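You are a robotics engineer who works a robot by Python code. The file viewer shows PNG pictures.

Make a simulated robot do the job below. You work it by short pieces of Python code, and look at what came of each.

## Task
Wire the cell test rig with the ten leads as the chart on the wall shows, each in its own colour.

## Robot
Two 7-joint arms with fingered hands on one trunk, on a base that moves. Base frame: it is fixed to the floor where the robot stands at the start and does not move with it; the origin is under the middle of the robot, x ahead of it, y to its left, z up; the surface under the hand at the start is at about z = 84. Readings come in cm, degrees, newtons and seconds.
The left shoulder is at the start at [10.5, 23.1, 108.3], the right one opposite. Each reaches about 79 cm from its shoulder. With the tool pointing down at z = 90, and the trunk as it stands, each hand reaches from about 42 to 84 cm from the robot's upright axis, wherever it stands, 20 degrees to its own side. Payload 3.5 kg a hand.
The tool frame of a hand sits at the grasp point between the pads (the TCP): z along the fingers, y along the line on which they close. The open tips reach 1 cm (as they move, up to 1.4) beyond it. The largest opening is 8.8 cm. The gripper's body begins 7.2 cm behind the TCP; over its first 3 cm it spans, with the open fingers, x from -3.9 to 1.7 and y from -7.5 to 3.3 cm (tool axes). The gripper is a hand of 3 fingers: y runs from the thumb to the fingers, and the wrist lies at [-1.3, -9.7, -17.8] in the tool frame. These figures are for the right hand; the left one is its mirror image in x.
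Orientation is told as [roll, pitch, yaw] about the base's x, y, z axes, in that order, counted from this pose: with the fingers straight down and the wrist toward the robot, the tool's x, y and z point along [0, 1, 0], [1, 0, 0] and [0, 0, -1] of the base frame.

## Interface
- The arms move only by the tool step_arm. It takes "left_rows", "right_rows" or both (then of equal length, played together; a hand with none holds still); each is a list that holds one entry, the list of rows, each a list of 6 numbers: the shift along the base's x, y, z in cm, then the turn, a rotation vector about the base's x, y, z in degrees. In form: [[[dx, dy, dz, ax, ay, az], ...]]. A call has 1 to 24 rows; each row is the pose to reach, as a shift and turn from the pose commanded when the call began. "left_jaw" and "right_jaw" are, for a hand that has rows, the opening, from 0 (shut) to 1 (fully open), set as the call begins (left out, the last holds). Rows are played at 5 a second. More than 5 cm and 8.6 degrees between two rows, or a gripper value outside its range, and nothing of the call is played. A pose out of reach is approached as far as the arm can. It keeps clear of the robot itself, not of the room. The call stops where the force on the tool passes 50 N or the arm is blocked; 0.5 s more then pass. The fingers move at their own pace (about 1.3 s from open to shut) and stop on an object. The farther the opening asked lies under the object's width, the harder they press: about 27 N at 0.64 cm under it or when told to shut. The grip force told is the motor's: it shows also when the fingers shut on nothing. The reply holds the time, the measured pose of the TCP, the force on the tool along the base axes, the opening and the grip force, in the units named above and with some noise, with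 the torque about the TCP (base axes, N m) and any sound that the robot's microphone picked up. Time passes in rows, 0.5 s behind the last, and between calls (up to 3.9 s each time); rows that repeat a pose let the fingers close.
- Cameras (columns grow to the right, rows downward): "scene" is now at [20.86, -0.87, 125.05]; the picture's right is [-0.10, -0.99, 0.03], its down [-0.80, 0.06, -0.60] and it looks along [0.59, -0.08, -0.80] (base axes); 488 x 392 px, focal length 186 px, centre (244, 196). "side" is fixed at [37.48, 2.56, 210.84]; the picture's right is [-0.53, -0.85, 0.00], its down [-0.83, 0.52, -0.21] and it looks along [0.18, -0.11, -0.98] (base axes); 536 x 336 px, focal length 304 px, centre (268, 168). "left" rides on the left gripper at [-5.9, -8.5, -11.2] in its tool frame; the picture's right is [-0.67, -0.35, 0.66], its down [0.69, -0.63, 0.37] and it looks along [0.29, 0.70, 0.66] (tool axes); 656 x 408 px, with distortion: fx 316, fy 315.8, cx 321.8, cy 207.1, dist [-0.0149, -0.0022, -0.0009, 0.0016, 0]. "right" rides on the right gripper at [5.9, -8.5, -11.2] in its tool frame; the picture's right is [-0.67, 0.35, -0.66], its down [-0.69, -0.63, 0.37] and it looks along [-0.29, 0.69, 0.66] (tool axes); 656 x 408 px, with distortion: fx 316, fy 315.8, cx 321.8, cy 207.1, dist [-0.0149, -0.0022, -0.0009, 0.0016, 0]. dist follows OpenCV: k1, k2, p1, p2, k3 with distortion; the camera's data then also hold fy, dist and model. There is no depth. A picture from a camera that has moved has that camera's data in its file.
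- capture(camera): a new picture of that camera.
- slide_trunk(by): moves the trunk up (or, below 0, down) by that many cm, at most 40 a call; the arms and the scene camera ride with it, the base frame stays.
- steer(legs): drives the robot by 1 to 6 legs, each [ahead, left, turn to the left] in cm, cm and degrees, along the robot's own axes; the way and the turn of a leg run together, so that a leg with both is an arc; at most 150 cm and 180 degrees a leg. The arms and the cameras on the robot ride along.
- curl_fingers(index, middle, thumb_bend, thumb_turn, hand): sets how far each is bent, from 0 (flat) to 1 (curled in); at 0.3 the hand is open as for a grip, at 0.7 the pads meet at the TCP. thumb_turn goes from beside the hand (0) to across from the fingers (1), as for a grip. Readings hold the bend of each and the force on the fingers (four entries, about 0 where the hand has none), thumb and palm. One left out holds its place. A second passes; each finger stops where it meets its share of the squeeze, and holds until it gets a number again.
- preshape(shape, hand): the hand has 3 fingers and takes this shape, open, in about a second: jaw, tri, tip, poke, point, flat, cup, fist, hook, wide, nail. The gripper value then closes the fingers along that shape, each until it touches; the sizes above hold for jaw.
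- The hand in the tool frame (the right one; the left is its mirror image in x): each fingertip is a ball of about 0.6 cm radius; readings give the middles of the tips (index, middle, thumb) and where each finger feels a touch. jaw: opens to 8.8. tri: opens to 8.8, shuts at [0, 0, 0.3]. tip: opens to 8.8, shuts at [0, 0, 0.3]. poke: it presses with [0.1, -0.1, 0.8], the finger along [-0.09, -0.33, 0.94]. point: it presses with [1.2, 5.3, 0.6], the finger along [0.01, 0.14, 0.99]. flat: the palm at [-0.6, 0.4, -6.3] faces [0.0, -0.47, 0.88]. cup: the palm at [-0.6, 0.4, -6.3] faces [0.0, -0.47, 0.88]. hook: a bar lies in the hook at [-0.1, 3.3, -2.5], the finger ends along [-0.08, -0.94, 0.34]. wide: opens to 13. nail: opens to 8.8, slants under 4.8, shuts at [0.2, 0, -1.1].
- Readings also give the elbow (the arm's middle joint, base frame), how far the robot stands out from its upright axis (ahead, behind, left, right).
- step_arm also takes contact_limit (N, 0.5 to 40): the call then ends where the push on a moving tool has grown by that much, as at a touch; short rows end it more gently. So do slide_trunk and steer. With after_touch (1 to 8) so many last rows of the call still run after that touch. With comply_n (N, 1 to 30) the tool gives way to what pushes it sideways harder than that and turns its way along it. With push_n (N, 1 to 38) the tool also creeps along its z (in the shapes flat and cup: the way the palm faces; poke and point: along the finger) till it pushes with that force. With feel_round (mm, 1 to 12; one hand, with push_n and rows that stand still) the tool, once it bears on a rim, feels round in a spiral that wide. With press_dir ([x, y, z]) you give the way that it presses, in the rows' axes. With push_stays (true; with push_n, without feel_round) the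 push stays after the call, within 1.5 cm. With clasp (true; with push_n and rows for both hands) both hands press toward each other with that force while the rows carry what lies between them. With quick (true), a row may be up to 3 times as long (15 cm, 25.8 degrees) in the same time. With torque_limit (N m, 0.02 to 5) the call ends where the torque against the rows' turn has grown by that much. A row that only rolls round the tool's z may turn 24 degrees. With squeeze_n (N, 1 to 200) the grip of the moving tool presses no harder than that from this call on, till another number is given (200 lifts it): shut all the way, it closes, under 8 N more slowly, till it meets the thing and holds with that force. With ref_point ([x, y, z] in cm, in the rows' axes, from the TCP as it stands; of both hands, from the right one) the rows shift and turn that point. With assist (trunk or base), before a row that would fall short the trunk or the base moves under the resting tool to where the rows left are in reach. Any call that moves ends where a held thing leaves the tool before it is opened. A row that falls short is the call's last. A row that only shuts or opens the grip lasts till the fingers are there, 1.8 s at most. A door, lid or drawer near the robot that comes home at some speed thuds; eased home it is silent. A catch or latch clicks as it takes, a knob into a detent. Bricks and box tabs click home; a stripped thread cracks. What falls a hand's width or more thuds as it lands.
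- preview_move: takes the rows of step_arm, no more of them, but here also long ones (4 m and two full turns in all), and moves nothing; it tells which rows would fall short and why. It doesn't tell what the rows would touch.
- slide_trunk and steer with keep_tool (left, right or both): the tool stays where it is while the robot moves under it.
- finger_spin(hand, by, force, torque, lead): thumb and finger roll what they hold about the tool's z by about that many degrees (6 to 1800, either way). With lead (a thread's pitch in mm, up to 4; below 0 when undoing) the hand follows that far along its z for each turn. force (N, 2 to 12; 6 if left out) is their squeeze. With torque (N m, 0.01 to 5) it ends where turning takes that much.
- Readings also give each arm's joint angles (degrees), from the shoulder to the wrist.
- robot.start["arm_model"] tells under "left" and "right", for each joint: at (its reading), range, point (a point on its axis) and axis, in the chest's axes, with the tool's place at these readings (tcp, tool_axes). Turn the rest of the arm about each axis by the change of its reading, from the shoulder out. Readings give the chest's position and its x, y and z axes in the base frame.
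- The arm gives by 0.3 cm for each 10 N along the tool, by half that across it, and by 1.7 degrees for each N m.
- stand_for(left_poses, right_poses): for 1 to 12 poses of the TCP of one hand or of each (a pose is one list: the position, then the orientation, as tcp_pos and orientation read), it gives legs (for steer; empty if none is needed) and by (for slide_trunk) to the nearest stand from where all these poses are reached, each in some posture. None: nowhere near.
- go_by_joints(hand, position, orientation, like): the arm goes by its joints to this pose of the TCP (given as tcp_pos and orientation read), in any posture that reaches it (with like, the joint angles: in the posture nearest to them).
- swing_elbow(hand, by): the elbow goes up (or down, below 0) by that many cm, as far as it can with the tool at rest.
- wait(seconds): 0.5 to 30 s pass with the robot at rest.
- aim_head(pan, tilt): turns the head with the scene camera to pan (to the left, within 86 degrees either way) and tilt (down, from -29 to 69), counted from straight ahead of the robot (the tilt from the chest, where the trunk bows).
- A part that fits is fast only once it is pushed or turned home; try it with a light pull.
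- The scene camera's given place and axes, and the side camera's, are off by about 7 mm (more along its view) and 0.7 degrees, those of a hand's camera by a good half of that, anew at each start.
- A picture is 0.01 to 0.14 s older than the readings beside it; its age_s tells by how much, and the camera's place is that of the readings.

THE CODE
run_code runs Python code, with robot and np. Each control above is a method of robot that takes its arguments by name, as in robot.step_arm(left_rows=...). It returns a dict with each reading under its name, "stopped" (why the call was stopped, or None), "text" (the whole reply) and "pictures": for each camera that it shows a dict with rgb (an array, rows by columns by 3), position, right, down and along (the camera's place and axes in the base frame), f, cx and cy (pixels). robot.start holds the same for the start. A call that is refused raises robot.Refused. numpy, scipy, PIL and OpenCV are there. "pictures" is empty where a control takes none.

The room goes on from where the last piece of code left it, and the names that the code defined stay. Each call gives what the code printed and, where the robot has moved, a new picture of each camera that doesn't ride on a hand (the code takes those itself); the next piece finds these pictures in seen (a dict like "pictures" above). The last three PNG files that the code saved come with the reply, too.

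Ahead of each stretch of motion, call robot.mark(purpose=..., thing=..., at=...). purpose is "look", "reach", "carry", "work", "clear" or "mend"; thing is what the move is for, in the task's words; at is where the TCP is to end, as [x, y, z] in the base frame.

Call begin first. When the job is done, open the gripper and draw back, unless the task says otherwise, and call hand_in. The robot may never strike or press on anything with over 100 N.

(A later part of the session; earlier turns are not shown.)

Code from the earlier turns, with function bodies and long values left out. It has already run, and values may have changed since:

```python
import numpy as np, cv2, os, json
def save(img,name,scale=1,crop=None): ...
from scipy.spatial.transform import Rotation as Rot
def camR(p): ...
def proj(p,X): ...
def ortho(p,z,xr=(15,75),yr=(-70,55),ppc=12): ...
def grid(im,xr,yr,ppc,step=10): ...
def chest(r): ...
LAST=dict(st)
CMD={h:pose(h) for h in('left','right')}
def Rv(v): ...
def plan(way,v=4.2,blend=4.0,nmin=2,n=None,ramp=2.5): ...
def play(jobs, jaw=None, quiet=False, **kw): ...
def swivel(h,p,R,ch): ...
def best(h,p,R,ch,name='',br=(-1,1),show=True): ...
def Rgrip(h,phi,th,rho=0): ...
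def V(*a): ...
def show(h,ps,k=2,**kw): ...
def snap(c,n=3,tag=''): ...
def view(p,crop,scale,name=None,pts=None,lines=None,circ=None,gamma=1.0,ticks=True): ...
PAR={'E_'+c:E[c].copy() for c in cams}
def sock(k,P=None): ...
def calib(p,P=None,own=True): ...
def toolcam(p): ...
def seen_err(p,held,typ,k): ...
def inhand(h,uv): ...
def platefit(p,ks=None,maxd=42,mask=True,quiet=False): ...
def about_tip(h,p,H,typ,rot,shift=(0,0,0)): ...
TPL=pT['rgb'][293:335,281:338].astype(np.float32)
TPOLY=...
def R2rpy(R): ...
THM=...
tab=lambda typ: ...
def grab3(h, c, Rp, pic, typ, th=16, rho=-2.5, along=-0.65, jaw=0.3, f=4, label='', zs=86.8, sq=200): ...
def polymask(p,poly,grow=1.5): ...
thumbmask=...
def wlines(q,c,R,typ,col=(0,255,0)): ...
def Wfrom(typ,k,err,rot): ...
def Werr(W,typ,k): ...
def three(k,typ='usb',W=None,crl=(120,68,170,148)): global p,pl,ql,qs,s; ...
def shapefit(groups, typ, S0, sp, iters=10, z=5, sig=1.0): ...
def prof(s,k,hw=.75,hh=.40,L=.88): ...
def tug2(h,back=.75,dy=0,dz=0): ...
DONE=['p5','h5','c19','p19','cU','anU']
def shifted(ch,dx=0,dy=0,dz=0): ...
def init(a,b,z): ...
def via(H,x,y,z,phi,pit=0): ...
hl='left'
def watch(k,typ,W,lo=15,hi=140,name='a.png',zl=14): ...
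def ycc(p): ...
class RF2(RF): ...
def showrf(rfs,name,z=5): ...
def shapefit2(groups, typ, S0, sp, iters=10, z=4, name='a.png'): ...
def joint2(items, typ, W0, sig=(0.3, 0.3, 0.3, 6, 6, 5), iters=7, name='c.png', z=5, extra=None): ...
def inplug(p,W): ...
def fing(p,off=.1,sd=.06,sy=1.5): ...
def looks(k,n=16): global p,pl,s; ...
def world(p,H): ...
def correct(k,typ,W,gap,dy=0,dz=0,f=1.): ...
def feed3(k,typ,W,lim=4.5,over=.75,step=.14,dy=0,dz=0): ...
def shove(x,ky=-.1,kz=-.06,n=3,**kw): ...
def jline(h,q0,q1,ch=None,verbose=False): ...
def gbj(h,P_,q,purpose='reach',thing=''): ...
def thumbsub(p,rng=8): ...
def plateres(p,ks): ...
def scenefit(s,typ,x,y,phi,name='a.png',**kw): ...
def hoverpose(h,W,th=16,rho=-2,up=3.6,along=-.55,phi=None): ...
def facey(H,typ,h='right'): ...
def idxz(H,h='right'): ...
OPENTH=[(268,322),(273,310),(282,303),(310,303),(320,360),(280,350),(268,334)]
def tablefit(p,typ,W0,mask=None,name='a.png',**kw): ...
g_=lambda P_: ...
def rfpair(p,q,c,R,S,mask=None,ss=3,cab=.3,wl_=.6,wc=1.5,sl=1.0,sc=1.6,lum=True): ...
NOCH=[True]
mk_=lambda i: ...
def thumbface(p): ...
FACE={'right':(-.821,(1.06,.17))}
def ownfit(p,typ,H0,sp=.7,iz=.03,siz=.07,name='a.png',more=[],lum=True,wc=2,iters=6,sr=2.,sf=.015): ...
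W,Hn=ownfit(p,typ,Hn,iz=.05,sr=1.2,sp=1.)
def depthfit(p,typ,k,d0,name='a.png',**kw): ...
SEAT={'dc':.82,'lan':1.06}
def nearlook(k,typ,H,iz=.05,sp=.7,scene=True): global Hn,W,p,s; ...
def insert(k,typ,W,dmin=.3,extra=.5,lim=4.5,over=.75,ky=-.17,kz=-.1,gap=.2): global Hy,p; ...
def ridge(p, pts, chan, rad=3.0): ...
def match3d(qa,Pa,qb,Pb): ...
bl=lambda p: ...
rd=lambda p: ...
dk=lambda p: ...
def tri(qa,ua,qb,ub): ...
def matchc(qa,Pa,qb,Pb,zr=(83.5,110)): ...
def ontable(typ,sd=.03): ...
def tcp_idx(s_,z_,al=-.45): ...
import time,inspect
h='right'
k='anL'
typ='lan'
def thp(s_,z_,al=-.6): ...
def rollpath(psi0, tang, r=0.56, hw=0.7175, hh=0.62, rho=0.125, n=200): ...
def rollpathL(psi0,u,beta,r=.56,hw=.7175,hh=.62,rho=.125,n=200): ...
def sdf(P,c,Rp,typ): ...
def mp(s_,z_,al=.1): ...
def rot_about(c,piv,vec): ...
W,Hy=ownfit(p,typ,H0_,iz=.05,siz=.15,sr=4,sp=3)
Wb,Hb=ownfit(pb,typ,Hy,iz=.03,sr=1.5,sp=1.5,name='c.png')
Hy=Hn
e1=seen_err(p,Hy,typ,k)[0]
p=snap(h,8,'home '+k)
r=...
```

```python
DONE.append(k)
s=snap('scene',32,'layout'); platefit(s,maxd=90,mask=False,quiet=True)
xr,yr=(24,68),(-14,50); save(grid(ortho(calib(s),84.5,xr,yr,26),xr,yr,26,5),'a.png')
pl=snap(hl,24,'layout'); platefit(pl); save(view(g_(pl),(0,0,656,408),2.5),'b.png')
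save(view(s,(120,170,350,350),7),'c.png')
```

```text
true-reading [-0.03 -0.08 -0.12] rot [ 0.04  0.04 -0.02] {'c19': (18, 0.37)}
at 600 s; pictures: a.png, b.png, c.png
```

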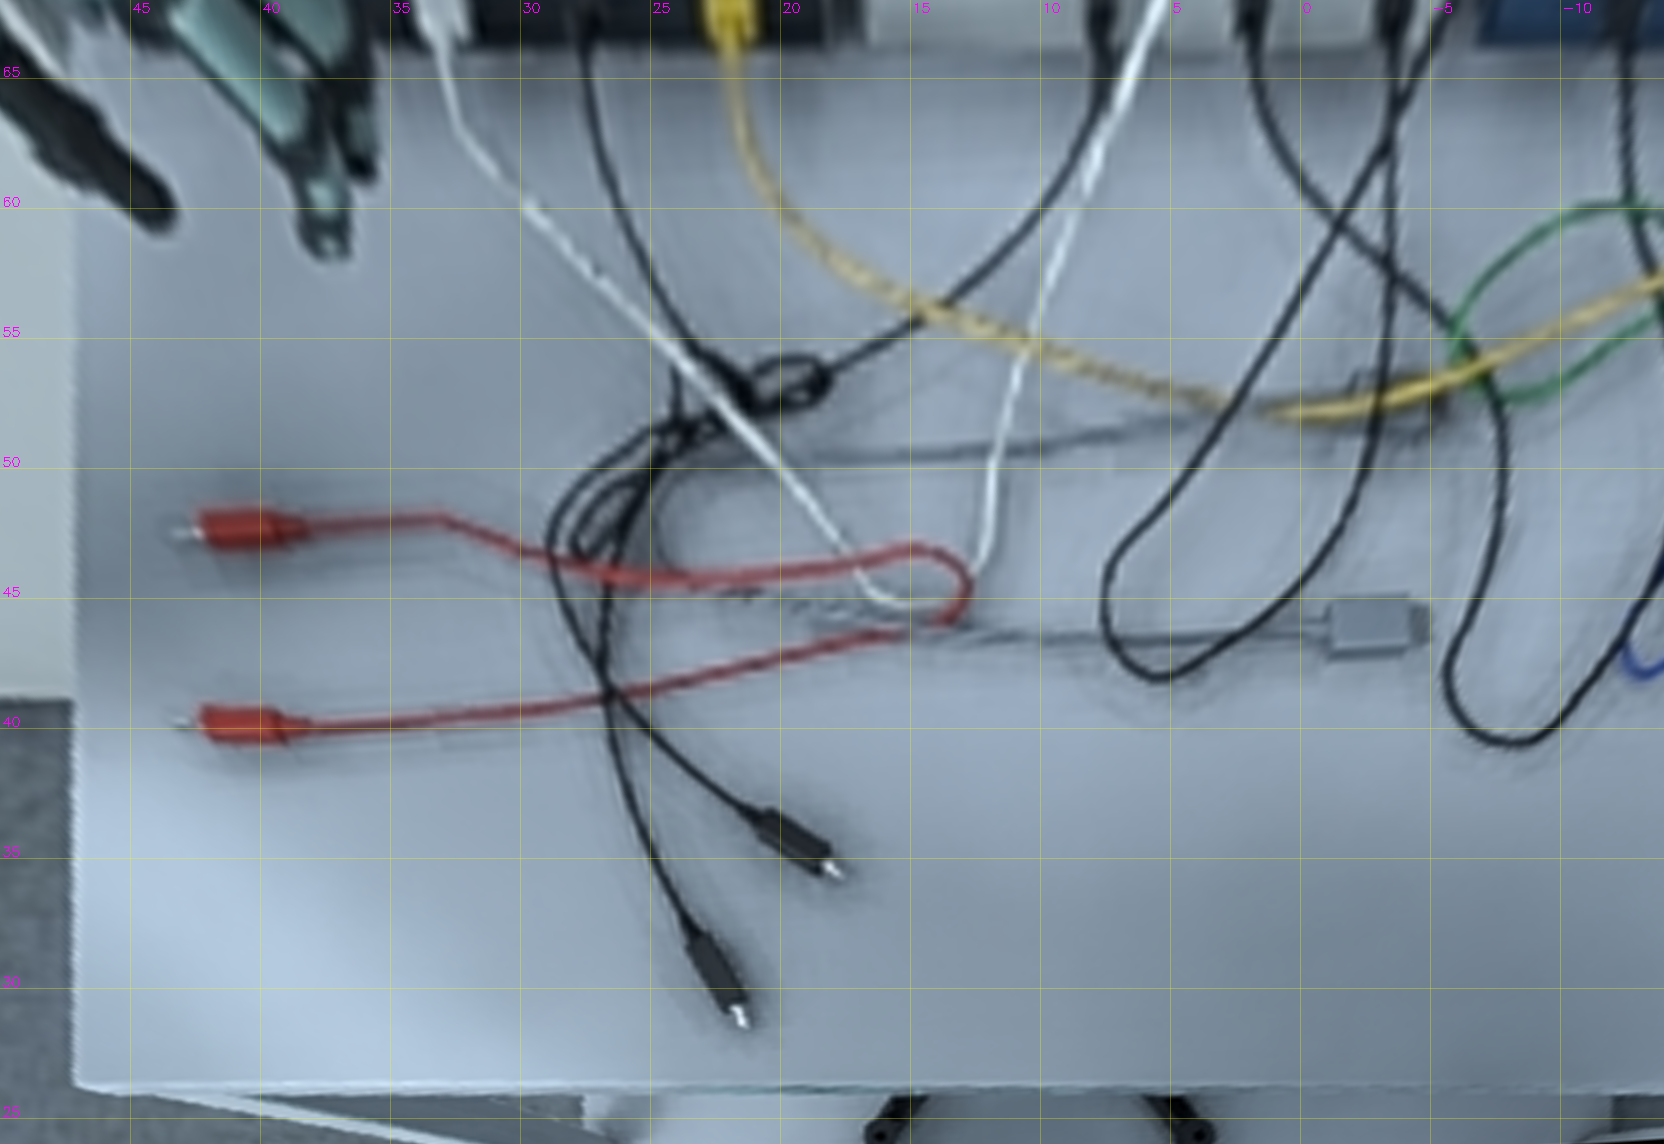

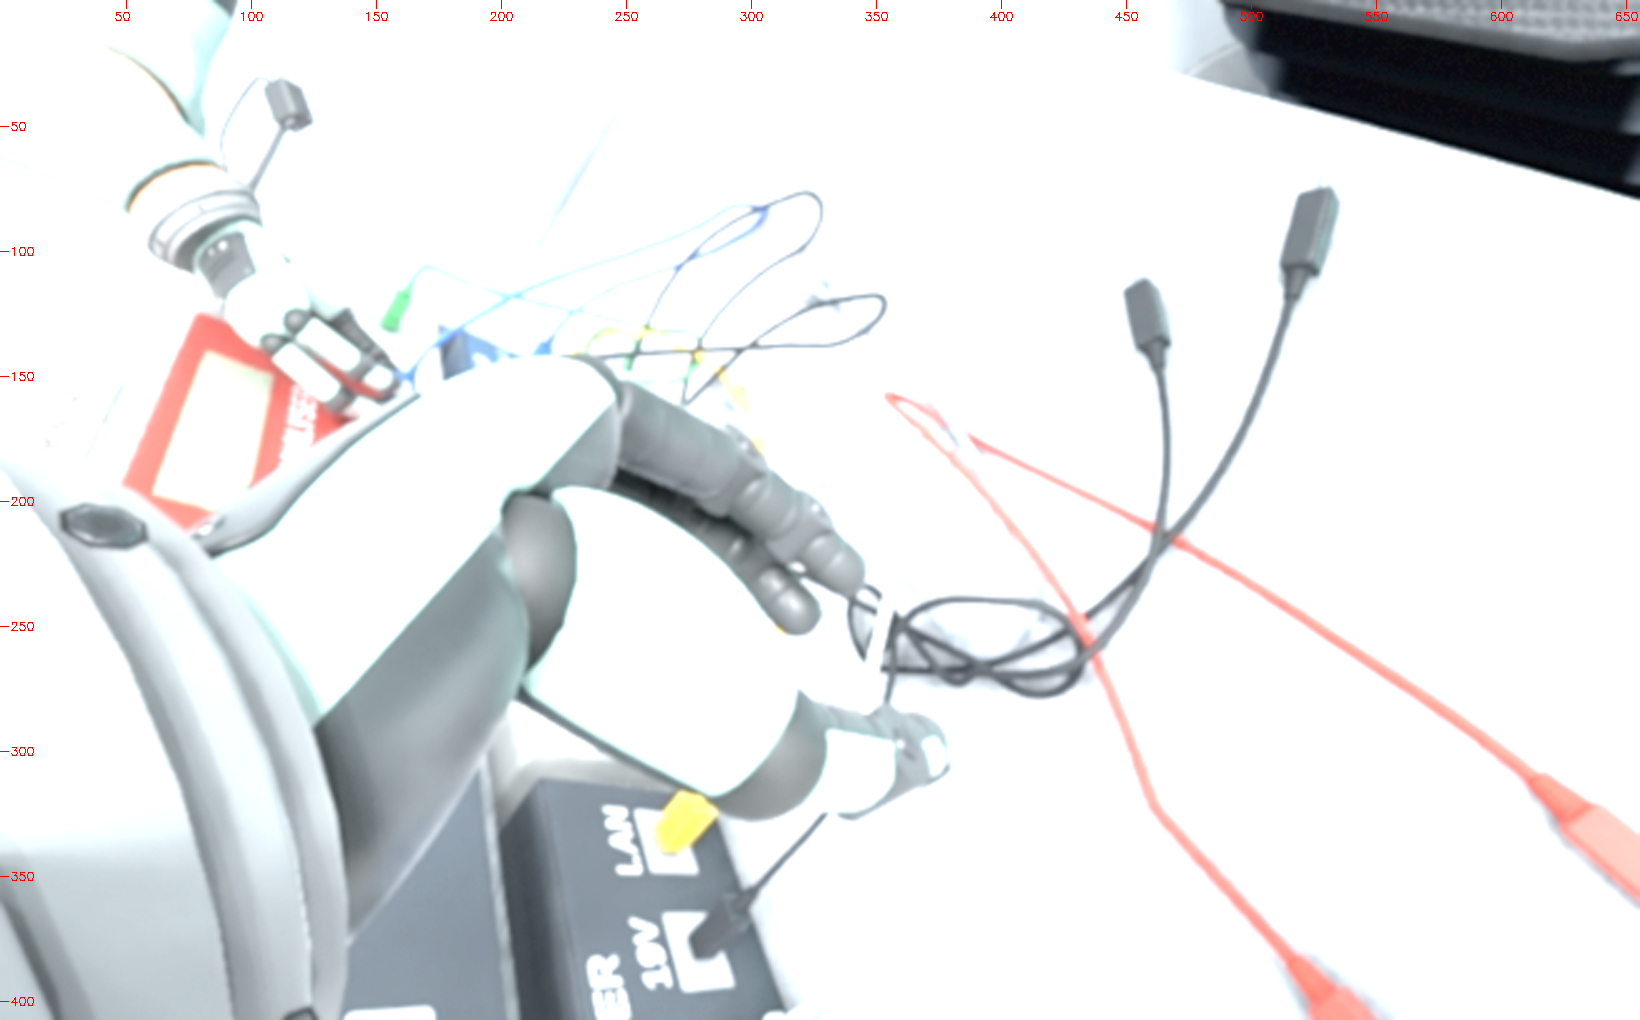

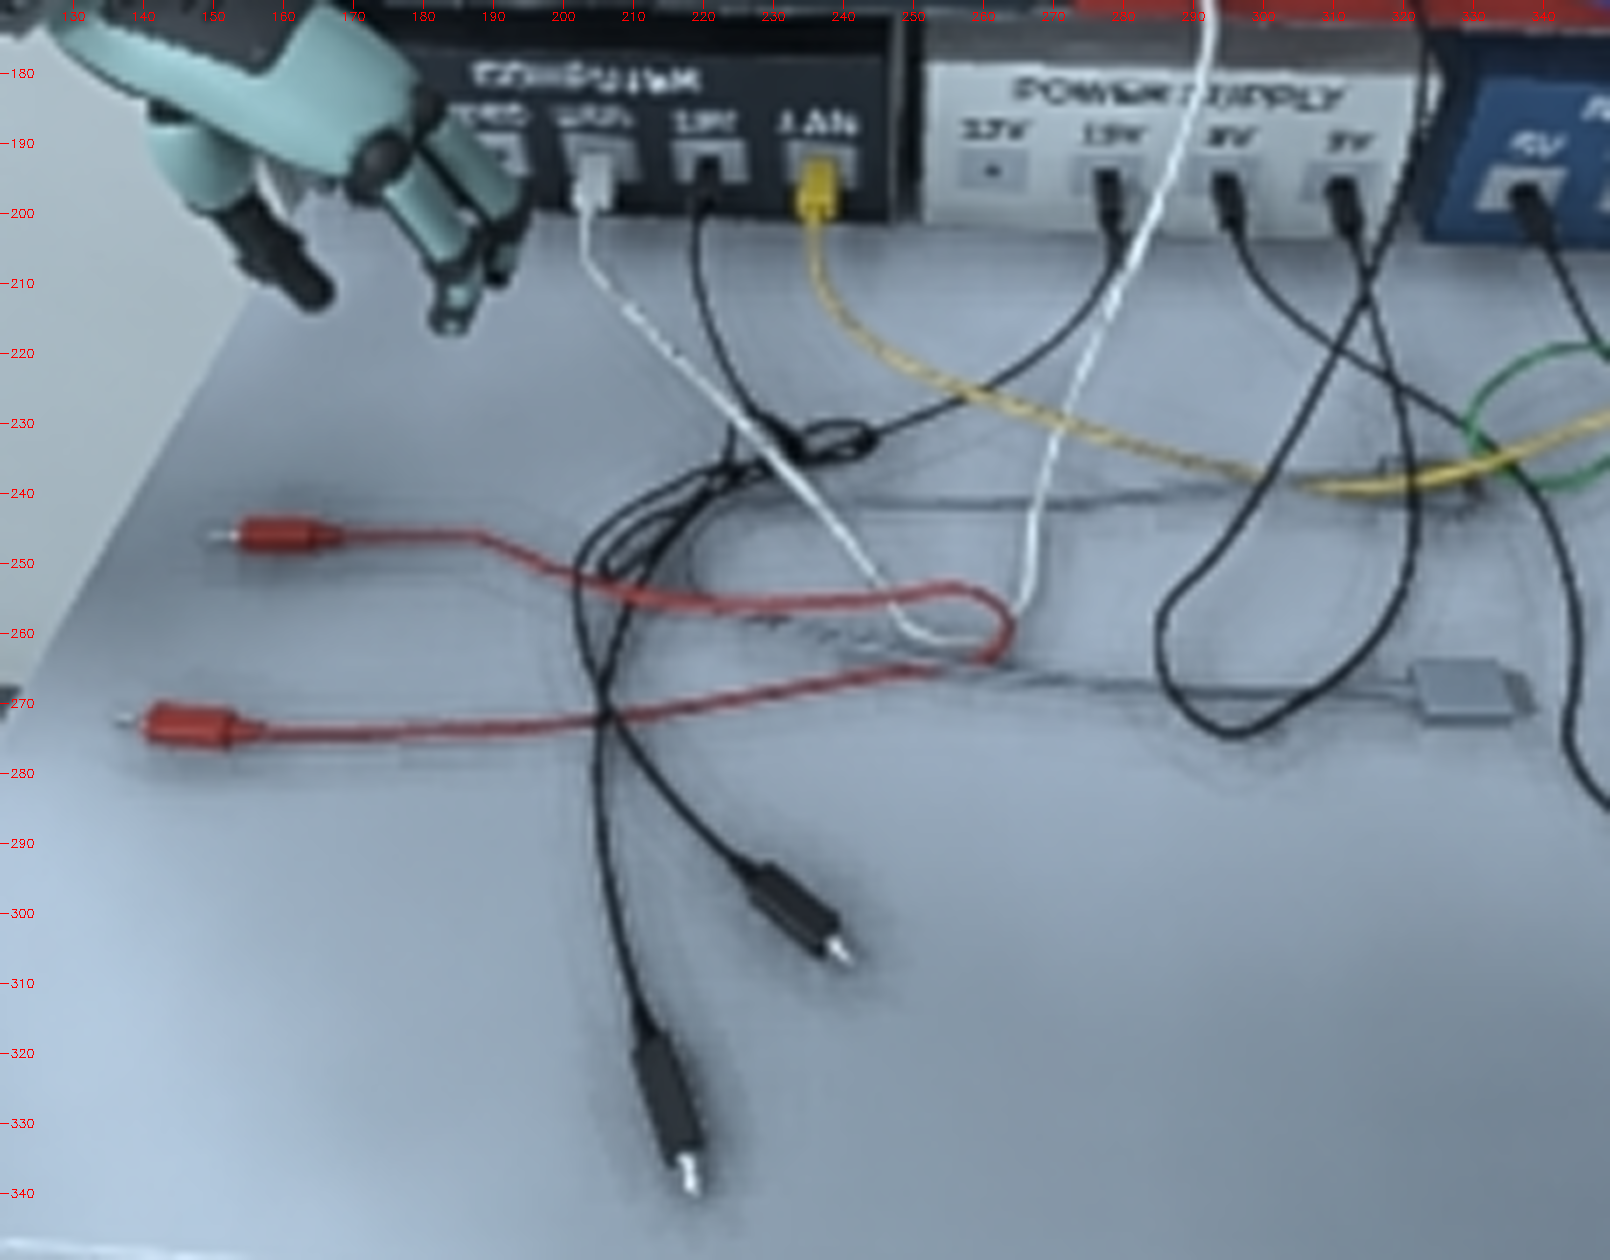

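```python
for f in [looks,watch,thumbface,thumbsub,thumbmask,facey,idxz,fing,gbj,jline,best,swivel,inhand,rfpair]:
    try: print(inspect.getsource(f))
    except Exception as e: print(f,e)
print(FACE, THM if not isinstance(THM,dict) else {k_:np.shape(v) for k_,v in THM.items()}, {k_:np.shape(v) for k_,v in TPL.items()} if isinstance(TPL,dict) else type(TPL), TPOLY, OPENTH)
print({k_:PAR[k_].round(3) for k_ in PAR if k_.startswith('E_')})
```

```text
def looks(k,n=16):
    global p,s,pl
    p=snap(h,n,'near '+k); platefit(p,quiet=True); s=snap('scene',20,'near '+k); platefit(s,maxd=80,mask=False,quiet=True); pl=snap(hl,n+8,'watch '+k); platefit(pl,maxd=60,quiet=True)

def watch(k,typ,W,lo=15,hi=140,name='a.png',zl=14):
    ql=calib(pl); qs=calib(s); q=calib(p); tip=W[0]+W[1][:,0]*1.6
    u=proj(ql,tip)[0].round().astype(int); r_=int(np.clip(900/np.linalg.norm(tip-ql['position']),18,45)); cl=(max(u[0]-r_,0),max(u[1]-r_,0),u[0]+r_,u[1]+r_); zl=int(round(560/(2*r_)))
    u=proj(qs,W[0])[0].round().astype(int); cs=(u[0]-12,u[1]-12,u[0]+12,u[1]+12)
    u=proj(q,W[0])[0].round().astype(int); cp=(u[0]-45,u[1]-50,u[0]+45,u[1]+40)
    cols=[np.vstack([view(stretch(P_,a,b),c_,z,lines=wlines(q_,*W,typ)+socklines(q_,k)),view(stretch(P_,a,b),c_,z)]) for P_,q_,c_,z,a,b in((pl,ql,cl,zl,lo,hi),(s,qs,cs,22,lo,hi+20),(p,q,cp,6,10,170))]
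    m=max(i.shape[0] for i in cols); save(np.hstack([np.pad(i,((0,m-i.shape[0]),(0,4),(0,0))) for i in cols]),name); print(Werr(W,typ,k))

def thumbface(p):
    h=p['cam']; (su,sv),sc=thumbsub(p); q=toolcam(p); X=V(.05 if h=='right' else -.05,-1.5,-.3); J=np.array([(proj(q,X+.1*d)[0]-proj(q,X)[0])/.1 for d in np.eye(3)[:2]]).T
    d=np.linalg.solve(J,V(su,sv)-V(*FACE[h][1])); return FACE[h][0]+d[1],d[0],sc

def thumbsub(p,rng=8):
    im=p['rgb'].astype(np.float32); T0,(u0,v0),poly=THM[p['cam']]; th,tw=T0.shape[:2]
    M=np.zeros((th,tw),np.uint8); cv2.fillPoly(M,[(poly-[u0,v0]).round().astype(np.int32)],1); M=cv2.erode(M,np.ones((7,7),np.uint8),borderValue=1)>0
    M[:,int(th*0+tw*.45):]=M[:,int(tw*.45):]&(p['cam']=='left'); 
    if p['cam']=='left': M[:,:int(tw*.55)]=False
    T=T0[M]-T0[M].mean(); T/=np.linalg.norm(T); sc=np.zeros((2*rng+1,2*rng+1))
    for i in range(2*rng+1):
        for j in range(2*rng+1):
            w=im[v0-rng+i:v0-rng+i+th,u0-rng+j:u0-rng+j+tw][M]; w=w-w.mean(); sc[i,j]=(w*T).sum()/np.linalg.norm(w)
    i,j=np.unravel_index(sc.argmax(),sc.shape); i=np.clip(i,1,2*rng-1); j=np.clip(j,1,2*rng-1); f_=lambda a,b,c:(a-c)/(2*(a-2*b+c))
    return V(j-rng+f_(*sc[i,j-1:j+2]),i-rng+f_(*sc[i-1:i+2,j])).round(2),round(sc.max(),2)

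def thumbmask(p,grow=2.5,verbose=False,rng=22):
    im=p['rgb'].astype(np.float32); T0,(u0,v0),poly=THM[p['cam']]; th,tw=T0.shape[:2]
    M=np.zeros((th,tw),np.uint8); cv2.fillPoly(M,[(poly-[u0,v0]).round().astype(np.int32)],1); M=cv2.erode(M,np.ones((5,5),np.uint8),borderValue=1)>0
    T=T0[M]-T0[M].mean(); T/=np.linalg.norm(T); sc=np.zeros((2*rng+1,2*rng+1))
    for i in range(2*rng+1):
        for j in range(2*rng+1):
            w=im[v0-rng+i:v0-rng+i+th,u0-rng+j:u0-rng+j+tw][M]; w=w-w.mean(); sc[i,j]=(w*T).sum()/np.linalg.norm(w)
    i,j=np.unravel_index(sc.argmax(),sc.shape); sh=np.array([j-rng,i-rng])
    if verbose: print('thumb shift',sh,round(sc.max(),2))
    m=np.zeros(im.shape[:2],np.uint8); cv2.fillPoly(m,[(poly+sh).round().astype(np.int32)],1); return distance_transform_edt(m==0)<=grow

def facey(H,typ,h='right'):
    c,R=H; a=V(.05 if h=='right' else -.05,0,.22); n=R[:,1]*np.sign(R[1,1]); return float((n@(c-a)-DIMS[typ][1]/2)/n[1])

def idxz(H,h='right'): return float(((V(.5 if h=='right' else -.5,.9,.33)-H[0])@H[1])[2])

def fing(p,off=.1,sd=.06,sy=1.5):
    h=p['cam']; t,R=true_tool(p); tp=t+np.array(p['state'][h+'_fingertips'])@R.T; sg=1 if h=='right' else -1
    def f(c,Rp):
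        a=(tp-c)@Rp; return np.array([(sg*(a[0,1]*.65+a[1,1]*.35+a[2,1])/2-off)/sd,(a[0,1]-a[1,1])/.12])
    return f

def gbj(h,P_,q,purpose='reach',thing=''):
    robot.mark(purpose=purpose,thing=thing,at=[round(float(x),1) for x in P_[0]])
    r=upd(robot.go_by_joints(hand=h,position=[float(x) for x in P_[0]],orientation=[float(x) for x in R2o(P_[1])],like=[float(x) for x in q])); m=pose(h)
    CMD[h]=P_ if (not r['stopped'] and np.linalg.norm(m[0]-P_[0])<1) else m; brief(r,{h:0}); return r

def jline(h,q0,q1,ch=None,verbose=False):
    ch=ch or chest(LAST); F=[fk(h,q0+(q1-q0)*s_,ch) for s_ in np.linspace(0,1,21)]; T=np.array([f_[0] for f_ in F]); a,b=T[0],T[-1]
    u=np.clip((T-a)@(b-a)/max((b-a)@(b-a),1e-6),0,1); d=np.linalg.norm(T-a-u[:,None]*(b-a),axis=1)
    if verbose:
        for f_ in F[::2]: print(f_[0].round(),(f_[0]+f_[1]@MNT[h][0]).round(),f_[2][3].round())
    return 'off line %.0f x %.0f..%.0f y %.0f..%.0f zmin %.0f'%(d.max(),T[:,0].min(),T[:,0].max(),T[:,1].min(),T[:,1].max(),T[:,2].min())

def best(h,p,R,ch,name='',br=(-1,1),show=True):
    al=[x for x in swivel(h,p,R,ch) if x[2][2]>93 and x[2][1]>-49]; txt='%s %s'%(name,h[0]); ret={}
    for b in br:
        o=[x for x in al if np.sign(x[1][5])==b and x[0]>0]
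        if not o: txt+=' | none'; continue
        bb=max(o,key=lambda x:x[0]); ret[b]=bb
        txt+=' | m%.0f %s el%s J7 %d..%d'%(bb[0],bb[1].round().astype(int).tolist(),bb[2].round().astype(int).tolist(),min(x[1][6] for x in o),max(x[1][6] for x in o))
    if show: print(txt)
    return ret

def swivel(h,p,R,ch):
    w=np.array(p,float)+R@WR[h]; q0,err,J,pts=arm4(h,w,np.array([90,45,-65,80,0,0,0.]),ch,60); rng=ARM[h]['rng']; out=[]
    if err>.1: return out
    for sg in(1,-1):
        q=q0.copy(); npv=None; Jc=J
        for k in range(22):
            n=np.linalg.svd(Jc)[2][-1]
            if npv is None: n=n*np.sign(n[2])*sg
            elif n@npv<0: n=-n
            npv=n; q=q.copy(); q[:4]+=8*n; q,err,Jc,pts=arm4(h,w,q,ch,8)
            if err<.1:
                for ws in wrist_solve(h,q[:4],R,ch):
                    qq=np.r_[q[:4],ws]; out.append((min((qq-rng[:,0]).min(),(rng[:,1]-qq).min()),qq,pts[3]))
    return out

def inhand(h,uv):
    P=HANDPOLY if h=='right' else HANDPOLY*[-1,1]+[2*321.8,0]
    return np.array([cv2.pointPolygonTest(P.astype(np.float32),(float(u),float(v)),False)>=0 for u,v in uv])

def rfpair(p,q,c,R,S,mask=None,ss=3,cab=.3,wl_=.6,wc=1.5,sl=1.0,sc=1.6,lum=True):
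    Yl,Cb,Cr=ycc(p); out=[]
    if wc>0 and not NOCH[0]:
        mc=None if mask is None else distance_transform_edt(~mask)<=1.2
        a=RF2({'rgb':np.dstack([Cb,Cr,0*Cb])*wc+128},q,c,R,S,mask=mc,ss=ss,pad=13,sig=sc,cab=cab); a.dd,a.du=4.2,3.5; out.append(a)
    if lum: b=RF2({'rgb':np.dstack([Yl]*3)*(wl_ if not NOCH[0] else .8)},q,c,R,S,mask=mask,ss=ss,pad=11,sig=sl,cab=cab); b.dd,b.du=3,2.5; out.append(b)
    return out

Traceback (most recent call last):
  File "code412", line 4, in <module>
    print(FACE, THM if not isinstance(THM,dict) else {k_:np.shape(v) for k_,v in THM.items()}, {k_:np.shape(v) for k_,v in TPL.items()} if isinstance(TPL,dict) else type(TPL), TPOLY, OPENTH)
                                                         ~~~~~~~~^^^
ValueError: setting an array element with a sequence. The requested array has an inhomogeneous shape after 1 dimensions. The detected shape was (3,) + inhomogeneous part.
at 600 s; pictures: none, as the robot has not moved
```

```python
print(FACE, list(THM), OPENTH); ch=chest(LAST)
qt=toolcam(p); Rc=camR(qt); pc=qt['position']
HP=np.array([[0,2.2,.5],[0,-2.2,.5],[0,4,-4],[0,-5,-4],[0,3,-9],[0,-7,-9],[5.9,-8.5,-11.2],[-1.3,-9.7,-17.8],[-3,0,-8],[0,-3,-13]])
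def seg(P): P=np.array(P,float); return np.vstack([np.linspace(a,b,8) for a,b in zip(P,P[1:])])
CAB=np.vstack([seg([(65,-1.3,100.5),(60,-1.3,100.3),(56,-.5,98),(50,2,92),(44,7,86)]),seg([(65,6.2,100.5),(60,6.2,100.3),(56,7,98),(46,12,88)]),seg([(65,-8.8,100.5),(60,-9,100.3),(55,-10,98),(45,-14,89)]),seg([(65,-22.3,100.5),(58,-22,100),(52,-8,86)])])
def watchsearch(tg,ymax=1,n=40000,seed=0,phir=(-40,40)):
    rng=np.random.default_rng(seed); out=[]
    for i in range(n):
        t=rng.uniform([40,-18,98],[59,ymax,114]); a=rng.uniform([phir[0],-10,-30],[phir[1],60,30]); R=Rgrip('right',*a); P=t+HP@R.T
        if P[:,0].max()>60.5 or P[:,1].max()>ymax+2: continue
        X=(tg-t)@R; d=(X-pc)@Rc
        if d[:,2].min()<5: continue
        uv=proj(qt,X)
        if (uv<[25,25]).any() or (uv>[630,385]).any(): continue
        if inhand('right',np.vstack([uv+o for o in([0,0],[15,0],[-15,0],[0,15],[0,-15])])).any(): continue
        if np.linalg.norm(P[:,None]-CAB[None],axis=2).min()<4.5: continue
        out.append((np.linalg.norm(X-pc,axis=1).mean(),t,a,uv))
    out.sort(key=lambda o:o[0]); return out
tg=np.array([sock('p12')-[1,0,0],sock('mon12')-[1,0,0]]); WS=watchsearch(tg)
for o in WS[:8]: print(round(o[0],1),o[1].round(1),o[2].round(),o[3].round().tolist(),(o[1]+Rgrip('right',*o[2])@pc).round()); best('right',o[1],Rgrip('right',*o[2]),ch)
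for nm,P_,a in(('Ar',V(36,20,85.2),(-125,15,-2.5)),('Al',V(31,22.8,85.2),(-157,15,-2.5)),('mid',V(44,18,95),(-60,15,-2.5)),('p12',V(63.5,13.5,88.4),(0,15,-2.5)),('mon12',V(63.5,17.7,101),(0,15,-2.5))): best('left',P_,Rgrip('left',*a),ch,nm)
```

```text
{'right': (-0.821, (1.06, 0.17))} ['right', 'left'] [(268, 322), (273, 310), (282, 303), (310, 303), (320, 360), (280, 350), (268, 334)]
32.3 [ 57.4  -2.1 107. ] [-33.  45. -25.] [[62.0, 100.0], [220.0, 50.0]] [ 43.  -3. 107.]
 r | m16 [57, 44, -7, 128, 64, -95, 19] el[32, -25, 93] J7 18..97 | m4 [92, 84, -61, 130, -160, 57, -162] el[27, -34, 114] J7 -168..170
32.6 [ 55.   -1.9 103.1] [-33.  48. -20.] [[146.0, 97.0], [290.0, 61.0]] [ 40.  -2. 103.]
 r | m9 [54, 50, -14, 135, 60, -95, 24] el[30, -28, 93] J7 24..92 | none
33.2 [ 54.2  -2.7 103.8] [-35.  48. -27.] [[107.0, 92.0], [255.0, 49.0]] [ 40.  -2. 103.]
 r | m5 [51, 54, -14, 139, 53, -89, 31] el[28, -30, 94] J7 30..100 | none
33.4 [ 57.5  -2.2 106.7] [-34.  34. -25.] [[90.0, 144.0], [222.0, 75.0]] [ 43.  -4. 109.]
 r | m21 [59, 46, -5, 123, 76, -95, 21] el[32, -26, 95] J7 -15..91 | m19 [123, 89, -97, 125, -145, 37, -149] el[24, -33, 120] J7 -165..170
33.5 [ 58.3  -4.1 105. ] [-34.  35. -12.] [[163.0, 89.0], [292.0, 32.0]] [ 44.  -5. 109.]
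 r | m26 [63, 35, 1, 118, 83, -120, 17] el[34, -21, 93] J7 -25..52 | m18 [69, 65, -24, 119, -146, 86, 152] el[31, -31, 104] J7 -170..168
33.5 [ 57.4   0.3 107.2] [  9.  57. -23.] [[65.0, 197.0], [225.0, 186.0]] [ 46.  -9. 105.]
 r | m29 [53, 54, -5, 115, 101, -59, -42] el[29, -30, 95] J7 -171..171 | m29 [53, 54, -5, 115, -110, 59, 106] el[29, -30, 95] J7 -22..111
33.6 [ 57.3  -0.2 106.1] [-22.  33. -24.] [[125.0, 194.0], [251.0, 134.0]] [ 43.  -5. 108.]
 r | m25 [59, 46, -4, 119, 86, -88, 8] el[32, -26, 95] J7 1..96 | m24 [62, 59, -14, 119, -135, 74, 148] el[31, -30, 99] J7 -171..170
33.7 [ 59.    0.2 105.9] [-30.   8. -28.] [[155.0, 260.0], [244.0, 162.0]] [ 47.  -6. 111.]
 r | m40 [63, 44, -2, 104, 103, -91, 12] el[34, -24, 95] J7 -101..29 | m38 [127, 83, -107, 106, -40, 21, 131] el[27, -31, 121] J7 62..153
Ar l | m4 [143, 17, -141, 99, -160, -84, -160] el[35, 30, 125] J7 -166..-159 | m44 [112, 37, -100, 100, -76, 105, 0] el[40, 42, 114] J7 -34..1
Al l | m1 [120, 33, -105, 114, 163, -107, -128] el[40, 39, 117] J7 -127..170 | m30 [131, 29, -116, 114, -71, 95, -18] el[38, 36, 121] J7 -49..-15
mid l | m11 [78, 37, -37, 98, 153, -120, -37] el[38, 48, 99] J7 -125..-10 | m46 [81, 41, -43, 98, -100, 113, 64] el[38, 49, 101] J7 13..64
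p12 l | m55 [86, 32, -52, 69, 108, -72, -28] el[40, 44, 101] J7 -97..-23 | m59 [104, 39, -87, 69, -72, 49, 113] el[40, 44, 110] J7 44..114
mon12 l | m51 [88, 28, -25, 69, 110, -106, -14] el[40, 42, 103] J7 -81..-7 | m62 [105, 45, -66, 70, -89, 74, 110] el[39, 47, 112] J7 21..110
at 600 s; pictures: none, as the robot has not moved
```

```python
NOCH[0]=True
WA=joint2([(pl,None,dict(sl=1.0)),(s,None,dict(sl=.8))],'dc',(V(35.6,19.4,84.75),Rv([0,0,-125])),sig=(.6,.6,.05,8,3,8),extra=ontable('dc'),name='a.png',iters=7); print(WA[0],R2rpy(WA[1]))
PW=(V(57,-2,107),Rgrip('right',0,40,-18)); X=(tg-PW[0])@PW[1]; print(proj(qt,X),np.linalg.norm(X-pc,axis=1),inhand('right',proj(qt,X)),np.linalg.norm((PW[0]+HP@PW[1].T)[:,None]-CAB[None],axis=2).min())
c=CMD[h]; psR=[c,c]+plan([c,(c[0]+V(-1.8,0,3.5),c[1]),PW],blend=2.5); show(h,psR)
```

```text
change [-0.17 -0.13 -0.08 -1.59 -0.48  1.52] +- [0.01 0.   0.01 0.64 0.45 0.17] tip sd [0.01 0.02] rms [3.0, 11.4]
[35.59 19.62 84.67] [  -1.6    -0.45 -123.48]
[[152.26 208.12]
 [274.23 179.49]] [37.68 35.73] [False False] 6.805444164271493
[ 63.7  -9.  100.9] [110.  71. -88.  72. -64.  74.  85.] 0.0 el [ 32. -28. 117.] wr [ 60. -19. 118.]
[ 63.3  -9.  101.7] [105.  71. -78.  73. -72.  79.  88.] 0.0 el [ 32. -28. 115.] wr [ 59. -19. 119.]
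[ 60.6  -7.2 105. ] [102.  78. -70.  86. -72.  71.  96.] 0.0 el [ 30. -31. 115.] wr [ 55. -18. 121.]
[ 58.   -3.5 106.4] [ 95.  86. -64. 105. -67.  45. 106.] 0.0 el [ 26. -34. 114.] wr [ 49. -16. 119.]
[ 57.  -2. 107.] [ 95.  89. -65. 111. -65.  34. 109.] 0.0 el [ 25. -34. 115.] wr [ 47. -16. 118.]
9 rows; max step 2.6 8.02 8.02
at 600 s; pictures: a.png
```

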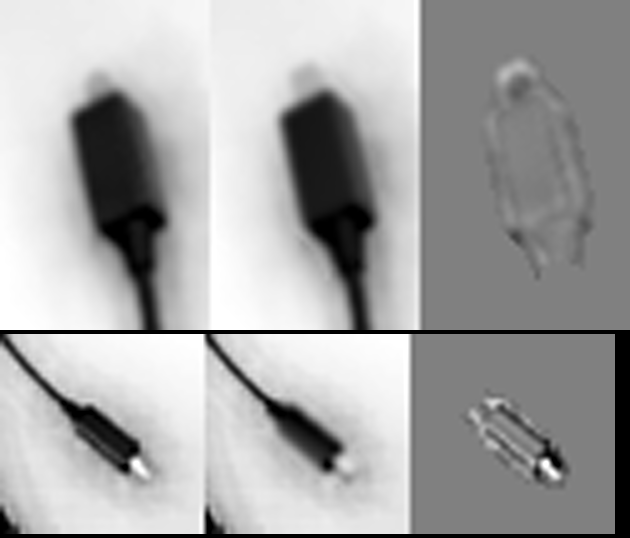

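```python
robot.mark(purpose='clear',thing='blue lead',at=[57,-2,107])
r=play({h:psR},jaw={h:.34})
h,hl='left','right'; k='p12'; typ='dc'
hov=hoverpose(h,(V(*WA[0][:2],84.75),Rv([0,0,-123.5])),th=15,rho=-2.5,up=3.8); print(hov[0])
q0=np.array(LAST['left_joint angles']); ch=chest(LAST)
for up in (6,10):
    P_=(hov[0]+V(0,0,up),hov[1]); al=[x for x in swivel(h,*P_,ch) if x[1][5]>0 and x[0]>15]
    for x in al[::3]: print(up,x[1].round(),x[2].round(),jline(h,q0,x[1]))
```

```text
right tcp [56.94, -1.93, 107.17] [-40.1, -18.0, 90.0] F [0.1, -0.6, 0.1] M [-0.03, -0.01, 0.0] w 3.11 g 0.1 ff [0.0, 0.0, 0.0, 0.1, 0.0, 0.0]
   q [116.6, 90.6, -91.6, 112.2, -48.6, 26.9, 100.2] elbow [23.49, -33.31, 118.36] tips [[0.47, 2.11, 0.26], [-0.91, 2.09, 0.38], [0.03, -2.12, 0.2]]
   stopped: None | clock: 603.8 | right joints allow a turn about the tool's z of: [10.0, -250.0]
[35.88 20.18 88.96]
6 [101.  40. -69. 101. -98. 138.  -0.] [ 40.  45. 110.] off line 31 x 34..61 y 7..32 zmin 95
6 [116.  43. -88. 101. -79. 121.  -1.] [ 39.  45. 117.] off line 30 x 34..60 y 4..32 zmin 95
6 [ 130.   41. -106.  101.  -63.  110.   -7.] [ 37.  42. 123.] off line 30 x 34..59 y 2..32 zmin 95
6 [ 144.   35. -125.  101.  -46.  102.  -18.] [ 34.  38. 128.] off line 29 x 34..57 y -1..32 zmin 95
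10 [105.  41. -66. 100. -97. 144.  -3.] [ 40.  45. 112.] off line 31 x 33..61 y 8..32 zmin 99
10 [119.  44. -85. 100. -78. 127.  -3.] [ 38.  45. 119.] off line 30 x 34..60 y 5..32 zmin 99
10 [ 134.   43. -104.  100.  -63.  117.  -10.] [ 36.  42. 125.] off line 29 x 34..59 y 2..32 zmin 99
10 [ 147.   37. -123.   99.  -48.  109.  -21.] [ 32.  39. 129.] off line 28 x 34..58 y -1..32 zmin 99
at 604 s; pictures: scene, side
```

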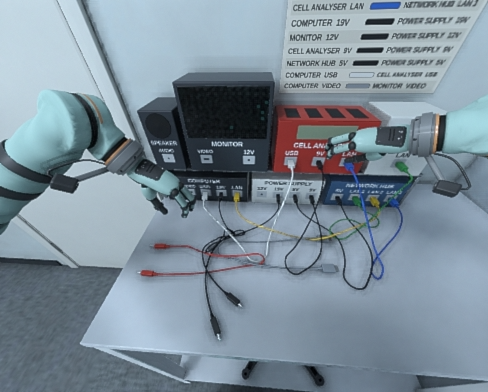

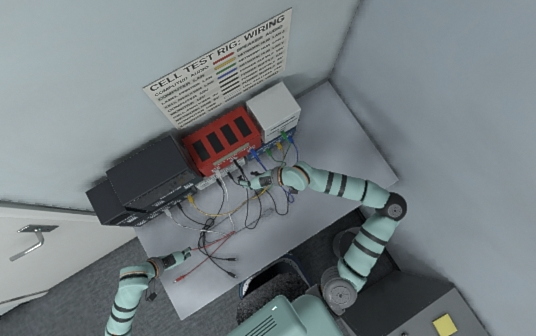

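```python
res=[]
for P0_ in (V(36,30,100),V(33,36,102),V(30,30,100),V(38,38,104),V(30,24,98)):
  for ph_ in(-60,-90,-123):
    P_=(P0_,Rgrip(h,ph_,15,-2.5)); al=[x for x in swivel(h,*P_,ch) if x[1][5]>0 and x[0]>12 and x[2][2]>95]
    if not al: continue
    x=min(al,key=lambda x:np.abs(x[1][:3]-q0[:3]).sum()); print(P0_,ph_,x[1].round(),x[2].round(),jline(h,q0,x[1]))
```

```text
[ 36.  30. 100.] -60 [ 69.  63. -25. 119. -88. 119.  64.] [ 31.  60. 103.] off line 28 x 35..59 y 20..32 zmin 100
[ 36.  30. 100.] -90 [  77.   54.  -32.  112. -105.  149.   25.] [ 35.  56. 103.] off line 30 x 35..60 y 18..32 zmin 100
[ 36.  30. 100.] -123 [ 105.   60.  -70.  109. -100.  150.  -17.] [ 36.  54. 115.] off line 30 x 34..60 y 12..32 zmin 100
[ 33.  36. 102.] -60 [ 65.  82. -22. 123. -74. 117.  54.] [ 24.  65. 108.] off line 27 x 33..59 y 24..36 zmin 100
[ 33.  36. 102.] -90 [ 74.  70. -29. 118. -96. 149.  19.] [ 30.  61. 106.] off line 29 x 33..59 y 21..36 zmin 100
[ 33.  36. 102.] -123 [114.  75. -79. 118. -95. 149. -24.] [ 30.  59. 118.] off line 29 x 32..59 y 14..36 zmin 100
[ 30.  30. 100.] -60 [ 62.  60. -13. 132. -87. 119.  77.] [ 30.  60. 100.] off line 28 x 28..56 y 20..32 zmin 100
[ 30.  30. 100.] -90 [ 72.  54. -25. 125. -93. 139.  43.] [ 34.  56. 101.] off line 29 x 28..57 y 18..32 zmin 100
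[ 30.  30. 100.] -123 [ 91.  57. -50. 122. -97. 151.   2.] [ 36.  54. 109.] off line 30 x 27..58 y 14..32 zmin 100
[ 38.  38. 104.] -60 [ 69.  75. -22. 109. -89. 135.  43.] [ 27.  63. 107.] off line 29 x 38..61 y 25..38 zmin 100
[ 38.  38. 104.] -90 [ 97.  79. -60. 105. -92. 148.  -0.] [ 29.  61. 114.] off line 29 x 38..62 y 20..38 zmin 100
[ 38.  38. 104.] -123 [ 138.   71. -112.  105.  -94.  148.  -45.] [ 29.  55. 125.] off line 29 x 38..61 y 12..38 zmin 100
[30. 24. 98.] -90 [  71.   35.  -25.  123. -111.  147.   48.] [37. 48. 96.] off line 30 x 27..57 y 16..32 zmin 98
[30. 24. 98.] -123 [  88.   41.  -47.  117. -104.  151.   11.] [ 39.  48. 104.] off line 31 x 27..58 y 12..32 zmin 98
at 604 s; pictures: none, as the robot has not moved
```

```python
P_=(V(33,27,97),Rgrip(h,-112,15,-2.5)); al=[x for x in swivel(h,*P_,ch) if x[1][5]>0 and x[0]>15 and x[2][2]>103]
x=min(al,key=lambda x:np.abs(x[1][:3]-q0[:3]).sum()); print(x[1].round(),jline(h,q0,x[1],verbose=True))
try:
    r=gbj(h,P_,x[1],thing='black 12V lead, first plug')
    if not r['stopped']:
        ps=plan([CMD[h],(hov[0]+V(0,0,2),hov[1]),hov],blend=2); show(h,ps)
        robot.mark(purpose='reach',thing='black 12V lead, first plug',at=[round(v,1) for v in hov[0]])
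        r=play({h:ps},jaw={h:.34}); pH=p=snap(h,20,'hover A1'); save(view(g_(p),(0,0,656,408),2),'a.png')
except robot.Refused as e: print('refused',e)
```

```text
[ 46.  32. 100.] [ 39.  41. 111.] [ 30.  61. 104.]
[ 52.  28. 103.] [ 42.  36. 110.] [ 31.  60. 104.]
[ 57.  24. 108.] [ 44.  32. 110.] [ 32.  60. 104.]
[ 59.  21. 116.] [ 47.  29. 111.] [ 32.  59. 104.]
[ 55.  18. 122.] [ 47.  27. 112.] [ 33.  58. 104.]
[ 48.  16. 124.] [ 46.  25. 112.] [ 34.  57. 104.]
[ 40.  14. 121.] [ 44.  24. 111.] [ 35.  56. 104.]
[ 34.  14. 114.] [ 43.  24. 108.] [ 35.  55. 104.]
[ 31.  17. 106.] [ 43.  26. 106.] [ 36.  54. 104.]
[ 32.  22. 100.] [ 44.  29. 105.] [ 36.  53. 104.]
[33. 27. 97.] [ 44.  32. 106.] [ 37.  52. 105.]
[  85.   50.  -47.  115. -103.  147.   12.] off line 29 x 31..59 y 14..32 zmin 97
left tcp [32.91, 26.95, 96.96] [15.0, -2.5, 157.9] F [0.0, -0.7, 0.2] M [0.0, -0.04, -0.02] w 2.91 g 0.1 ff [0.0, 0.0, 0.0, 0.0, 0.1, 0.0]
   q [85.0, 50.4, -47.6, 116.0, -101.7, 145.8, 12.9] elbow [37.21, 52.65, 104.79] tips [[-0.54, 2.09, 0.41], [0.83, 2.06, 0.3], [-0.06, -2.18, 0.29]]
   stopped: None | clock: 608.2
[33.8 25.1 95.3] [110.  56. -83. 113. -77. 118.   9.] 0.0 el [ 37.  51. 116.] wr [ 45.  24. 112.]
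[35.7 20.6 91.3] [114.  43. -92. 103. -77. 114.   1.] 0.0 el [ 39.  45. 116.] wr [ 46.  18. 108.]
[35.9 20.2 89. ] [112.  40. -94. 101. -78. 111.   1.] 0.0 el [ 39.  44. 115.] wr [ 46.  17. 106.]
6 rows; max step 3.2 3.82 3.82
left tcp [35.86, 20.12, 89.0] [14.9, -2.7, 146.5] F [0.4, 0.3, -0.1] M [0.0, 0.0, 0.01] w 2.91 g 0.0 ff [0.0, 0.0, 0.0, 0.1, 0.0, 0.1]
   q [90.2, 36.4, -65.5, 102.0, -109.9, 140.2, -0.4] elbow [39.58, 45.32, 104.02] tips [[-0.54, 2.09, 0.41], [0.83, 2.06, 0.3], [-0.06, -2.18, 0.29]]
   stopped: None | clock: 609.8 | left joints allow a turn about the tool's z of: [140.0, -160.0]
at 610 s; pictures: scene, side, a.png
```

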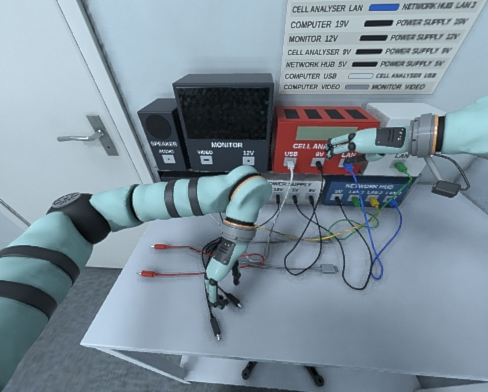

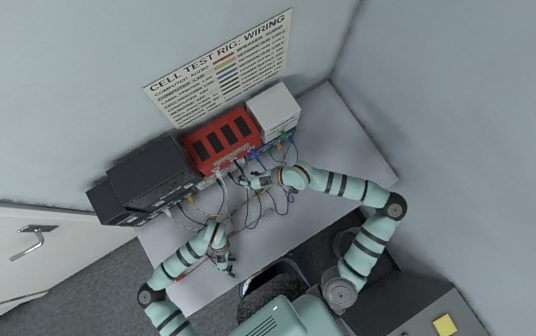

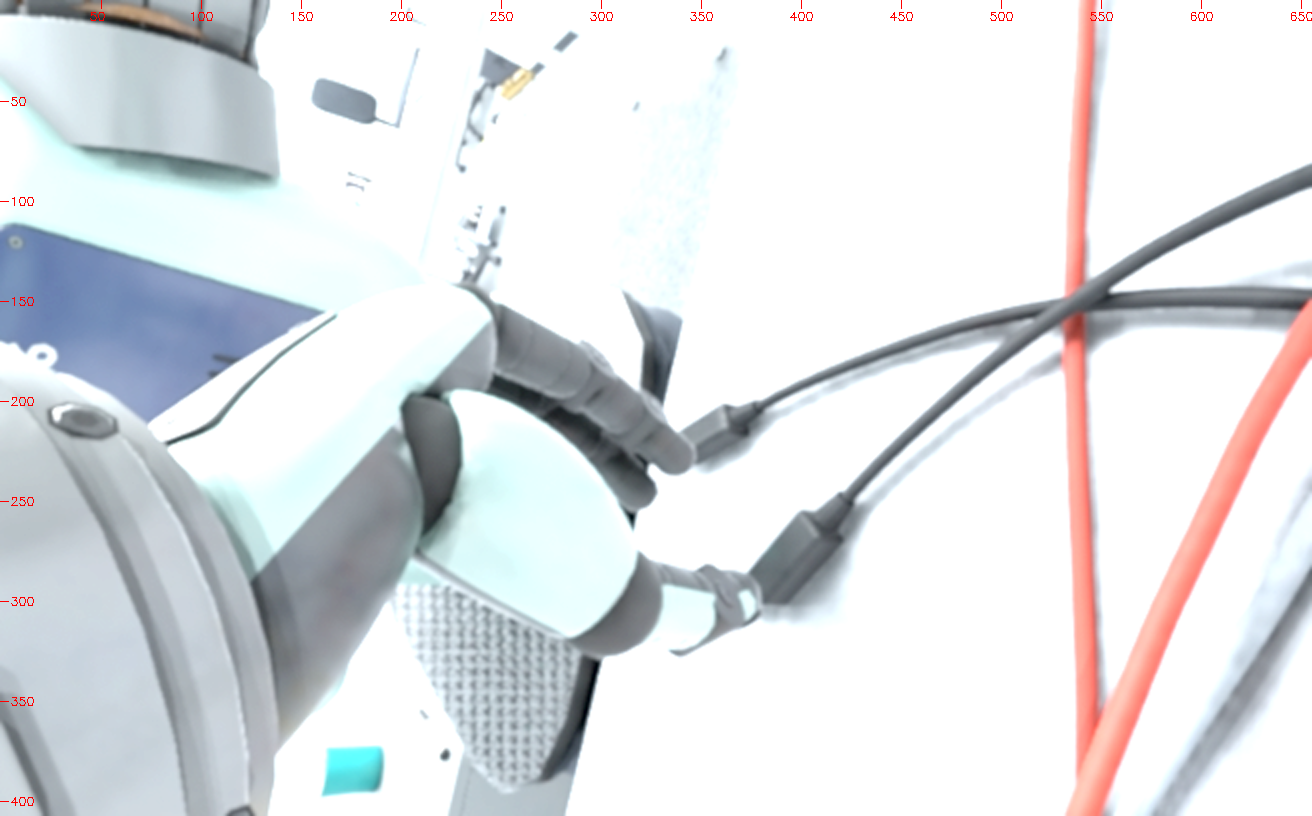

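```python
OPENTHL=[(381,303),(379,291),(372,284),(352,280),(335,280),(330,330),(360,322),(378,313)]
def tablefit(p,typ,W0,mask=None,name='a.png',**kw):
    m=polymask(p,OPENTH if p['cam']=='right' else OPENTHL,2)
    if mask is not None: m=m|mask
    W=joint2([(p,m,dict(dict(sl=1.0,wl_=.4,wc=2),**kw))],typ,W0,sig=(.5,.5,.04,3,3,6),name=name,iters=7); print(W[0],R2rpy(W[1])); return W
W=tablefit(p,typ,(V(*WA[0][:2],84.75),Rv([0,0,-123.5])))
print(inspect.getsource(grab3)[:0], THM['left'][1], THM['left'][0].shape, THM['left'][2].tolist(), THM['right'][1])
```

```text
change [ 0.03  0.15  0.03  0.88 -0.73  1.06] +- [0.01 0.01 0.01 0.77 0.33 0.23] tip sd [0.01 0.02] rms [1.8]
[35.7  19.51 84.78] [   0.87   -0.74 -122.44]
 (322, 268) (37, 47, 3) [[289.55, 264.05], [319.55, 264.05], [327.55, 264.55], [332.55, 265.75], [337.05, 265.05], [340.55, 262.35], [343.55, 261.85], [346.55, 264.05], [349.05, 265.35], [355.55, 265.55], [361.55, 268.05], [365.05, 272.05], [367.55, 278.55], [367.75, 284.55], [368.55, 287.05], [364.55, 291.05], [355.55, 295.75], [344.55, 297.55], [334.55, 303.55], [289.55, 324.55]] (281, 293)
at 610 s; pictures: a.png
```

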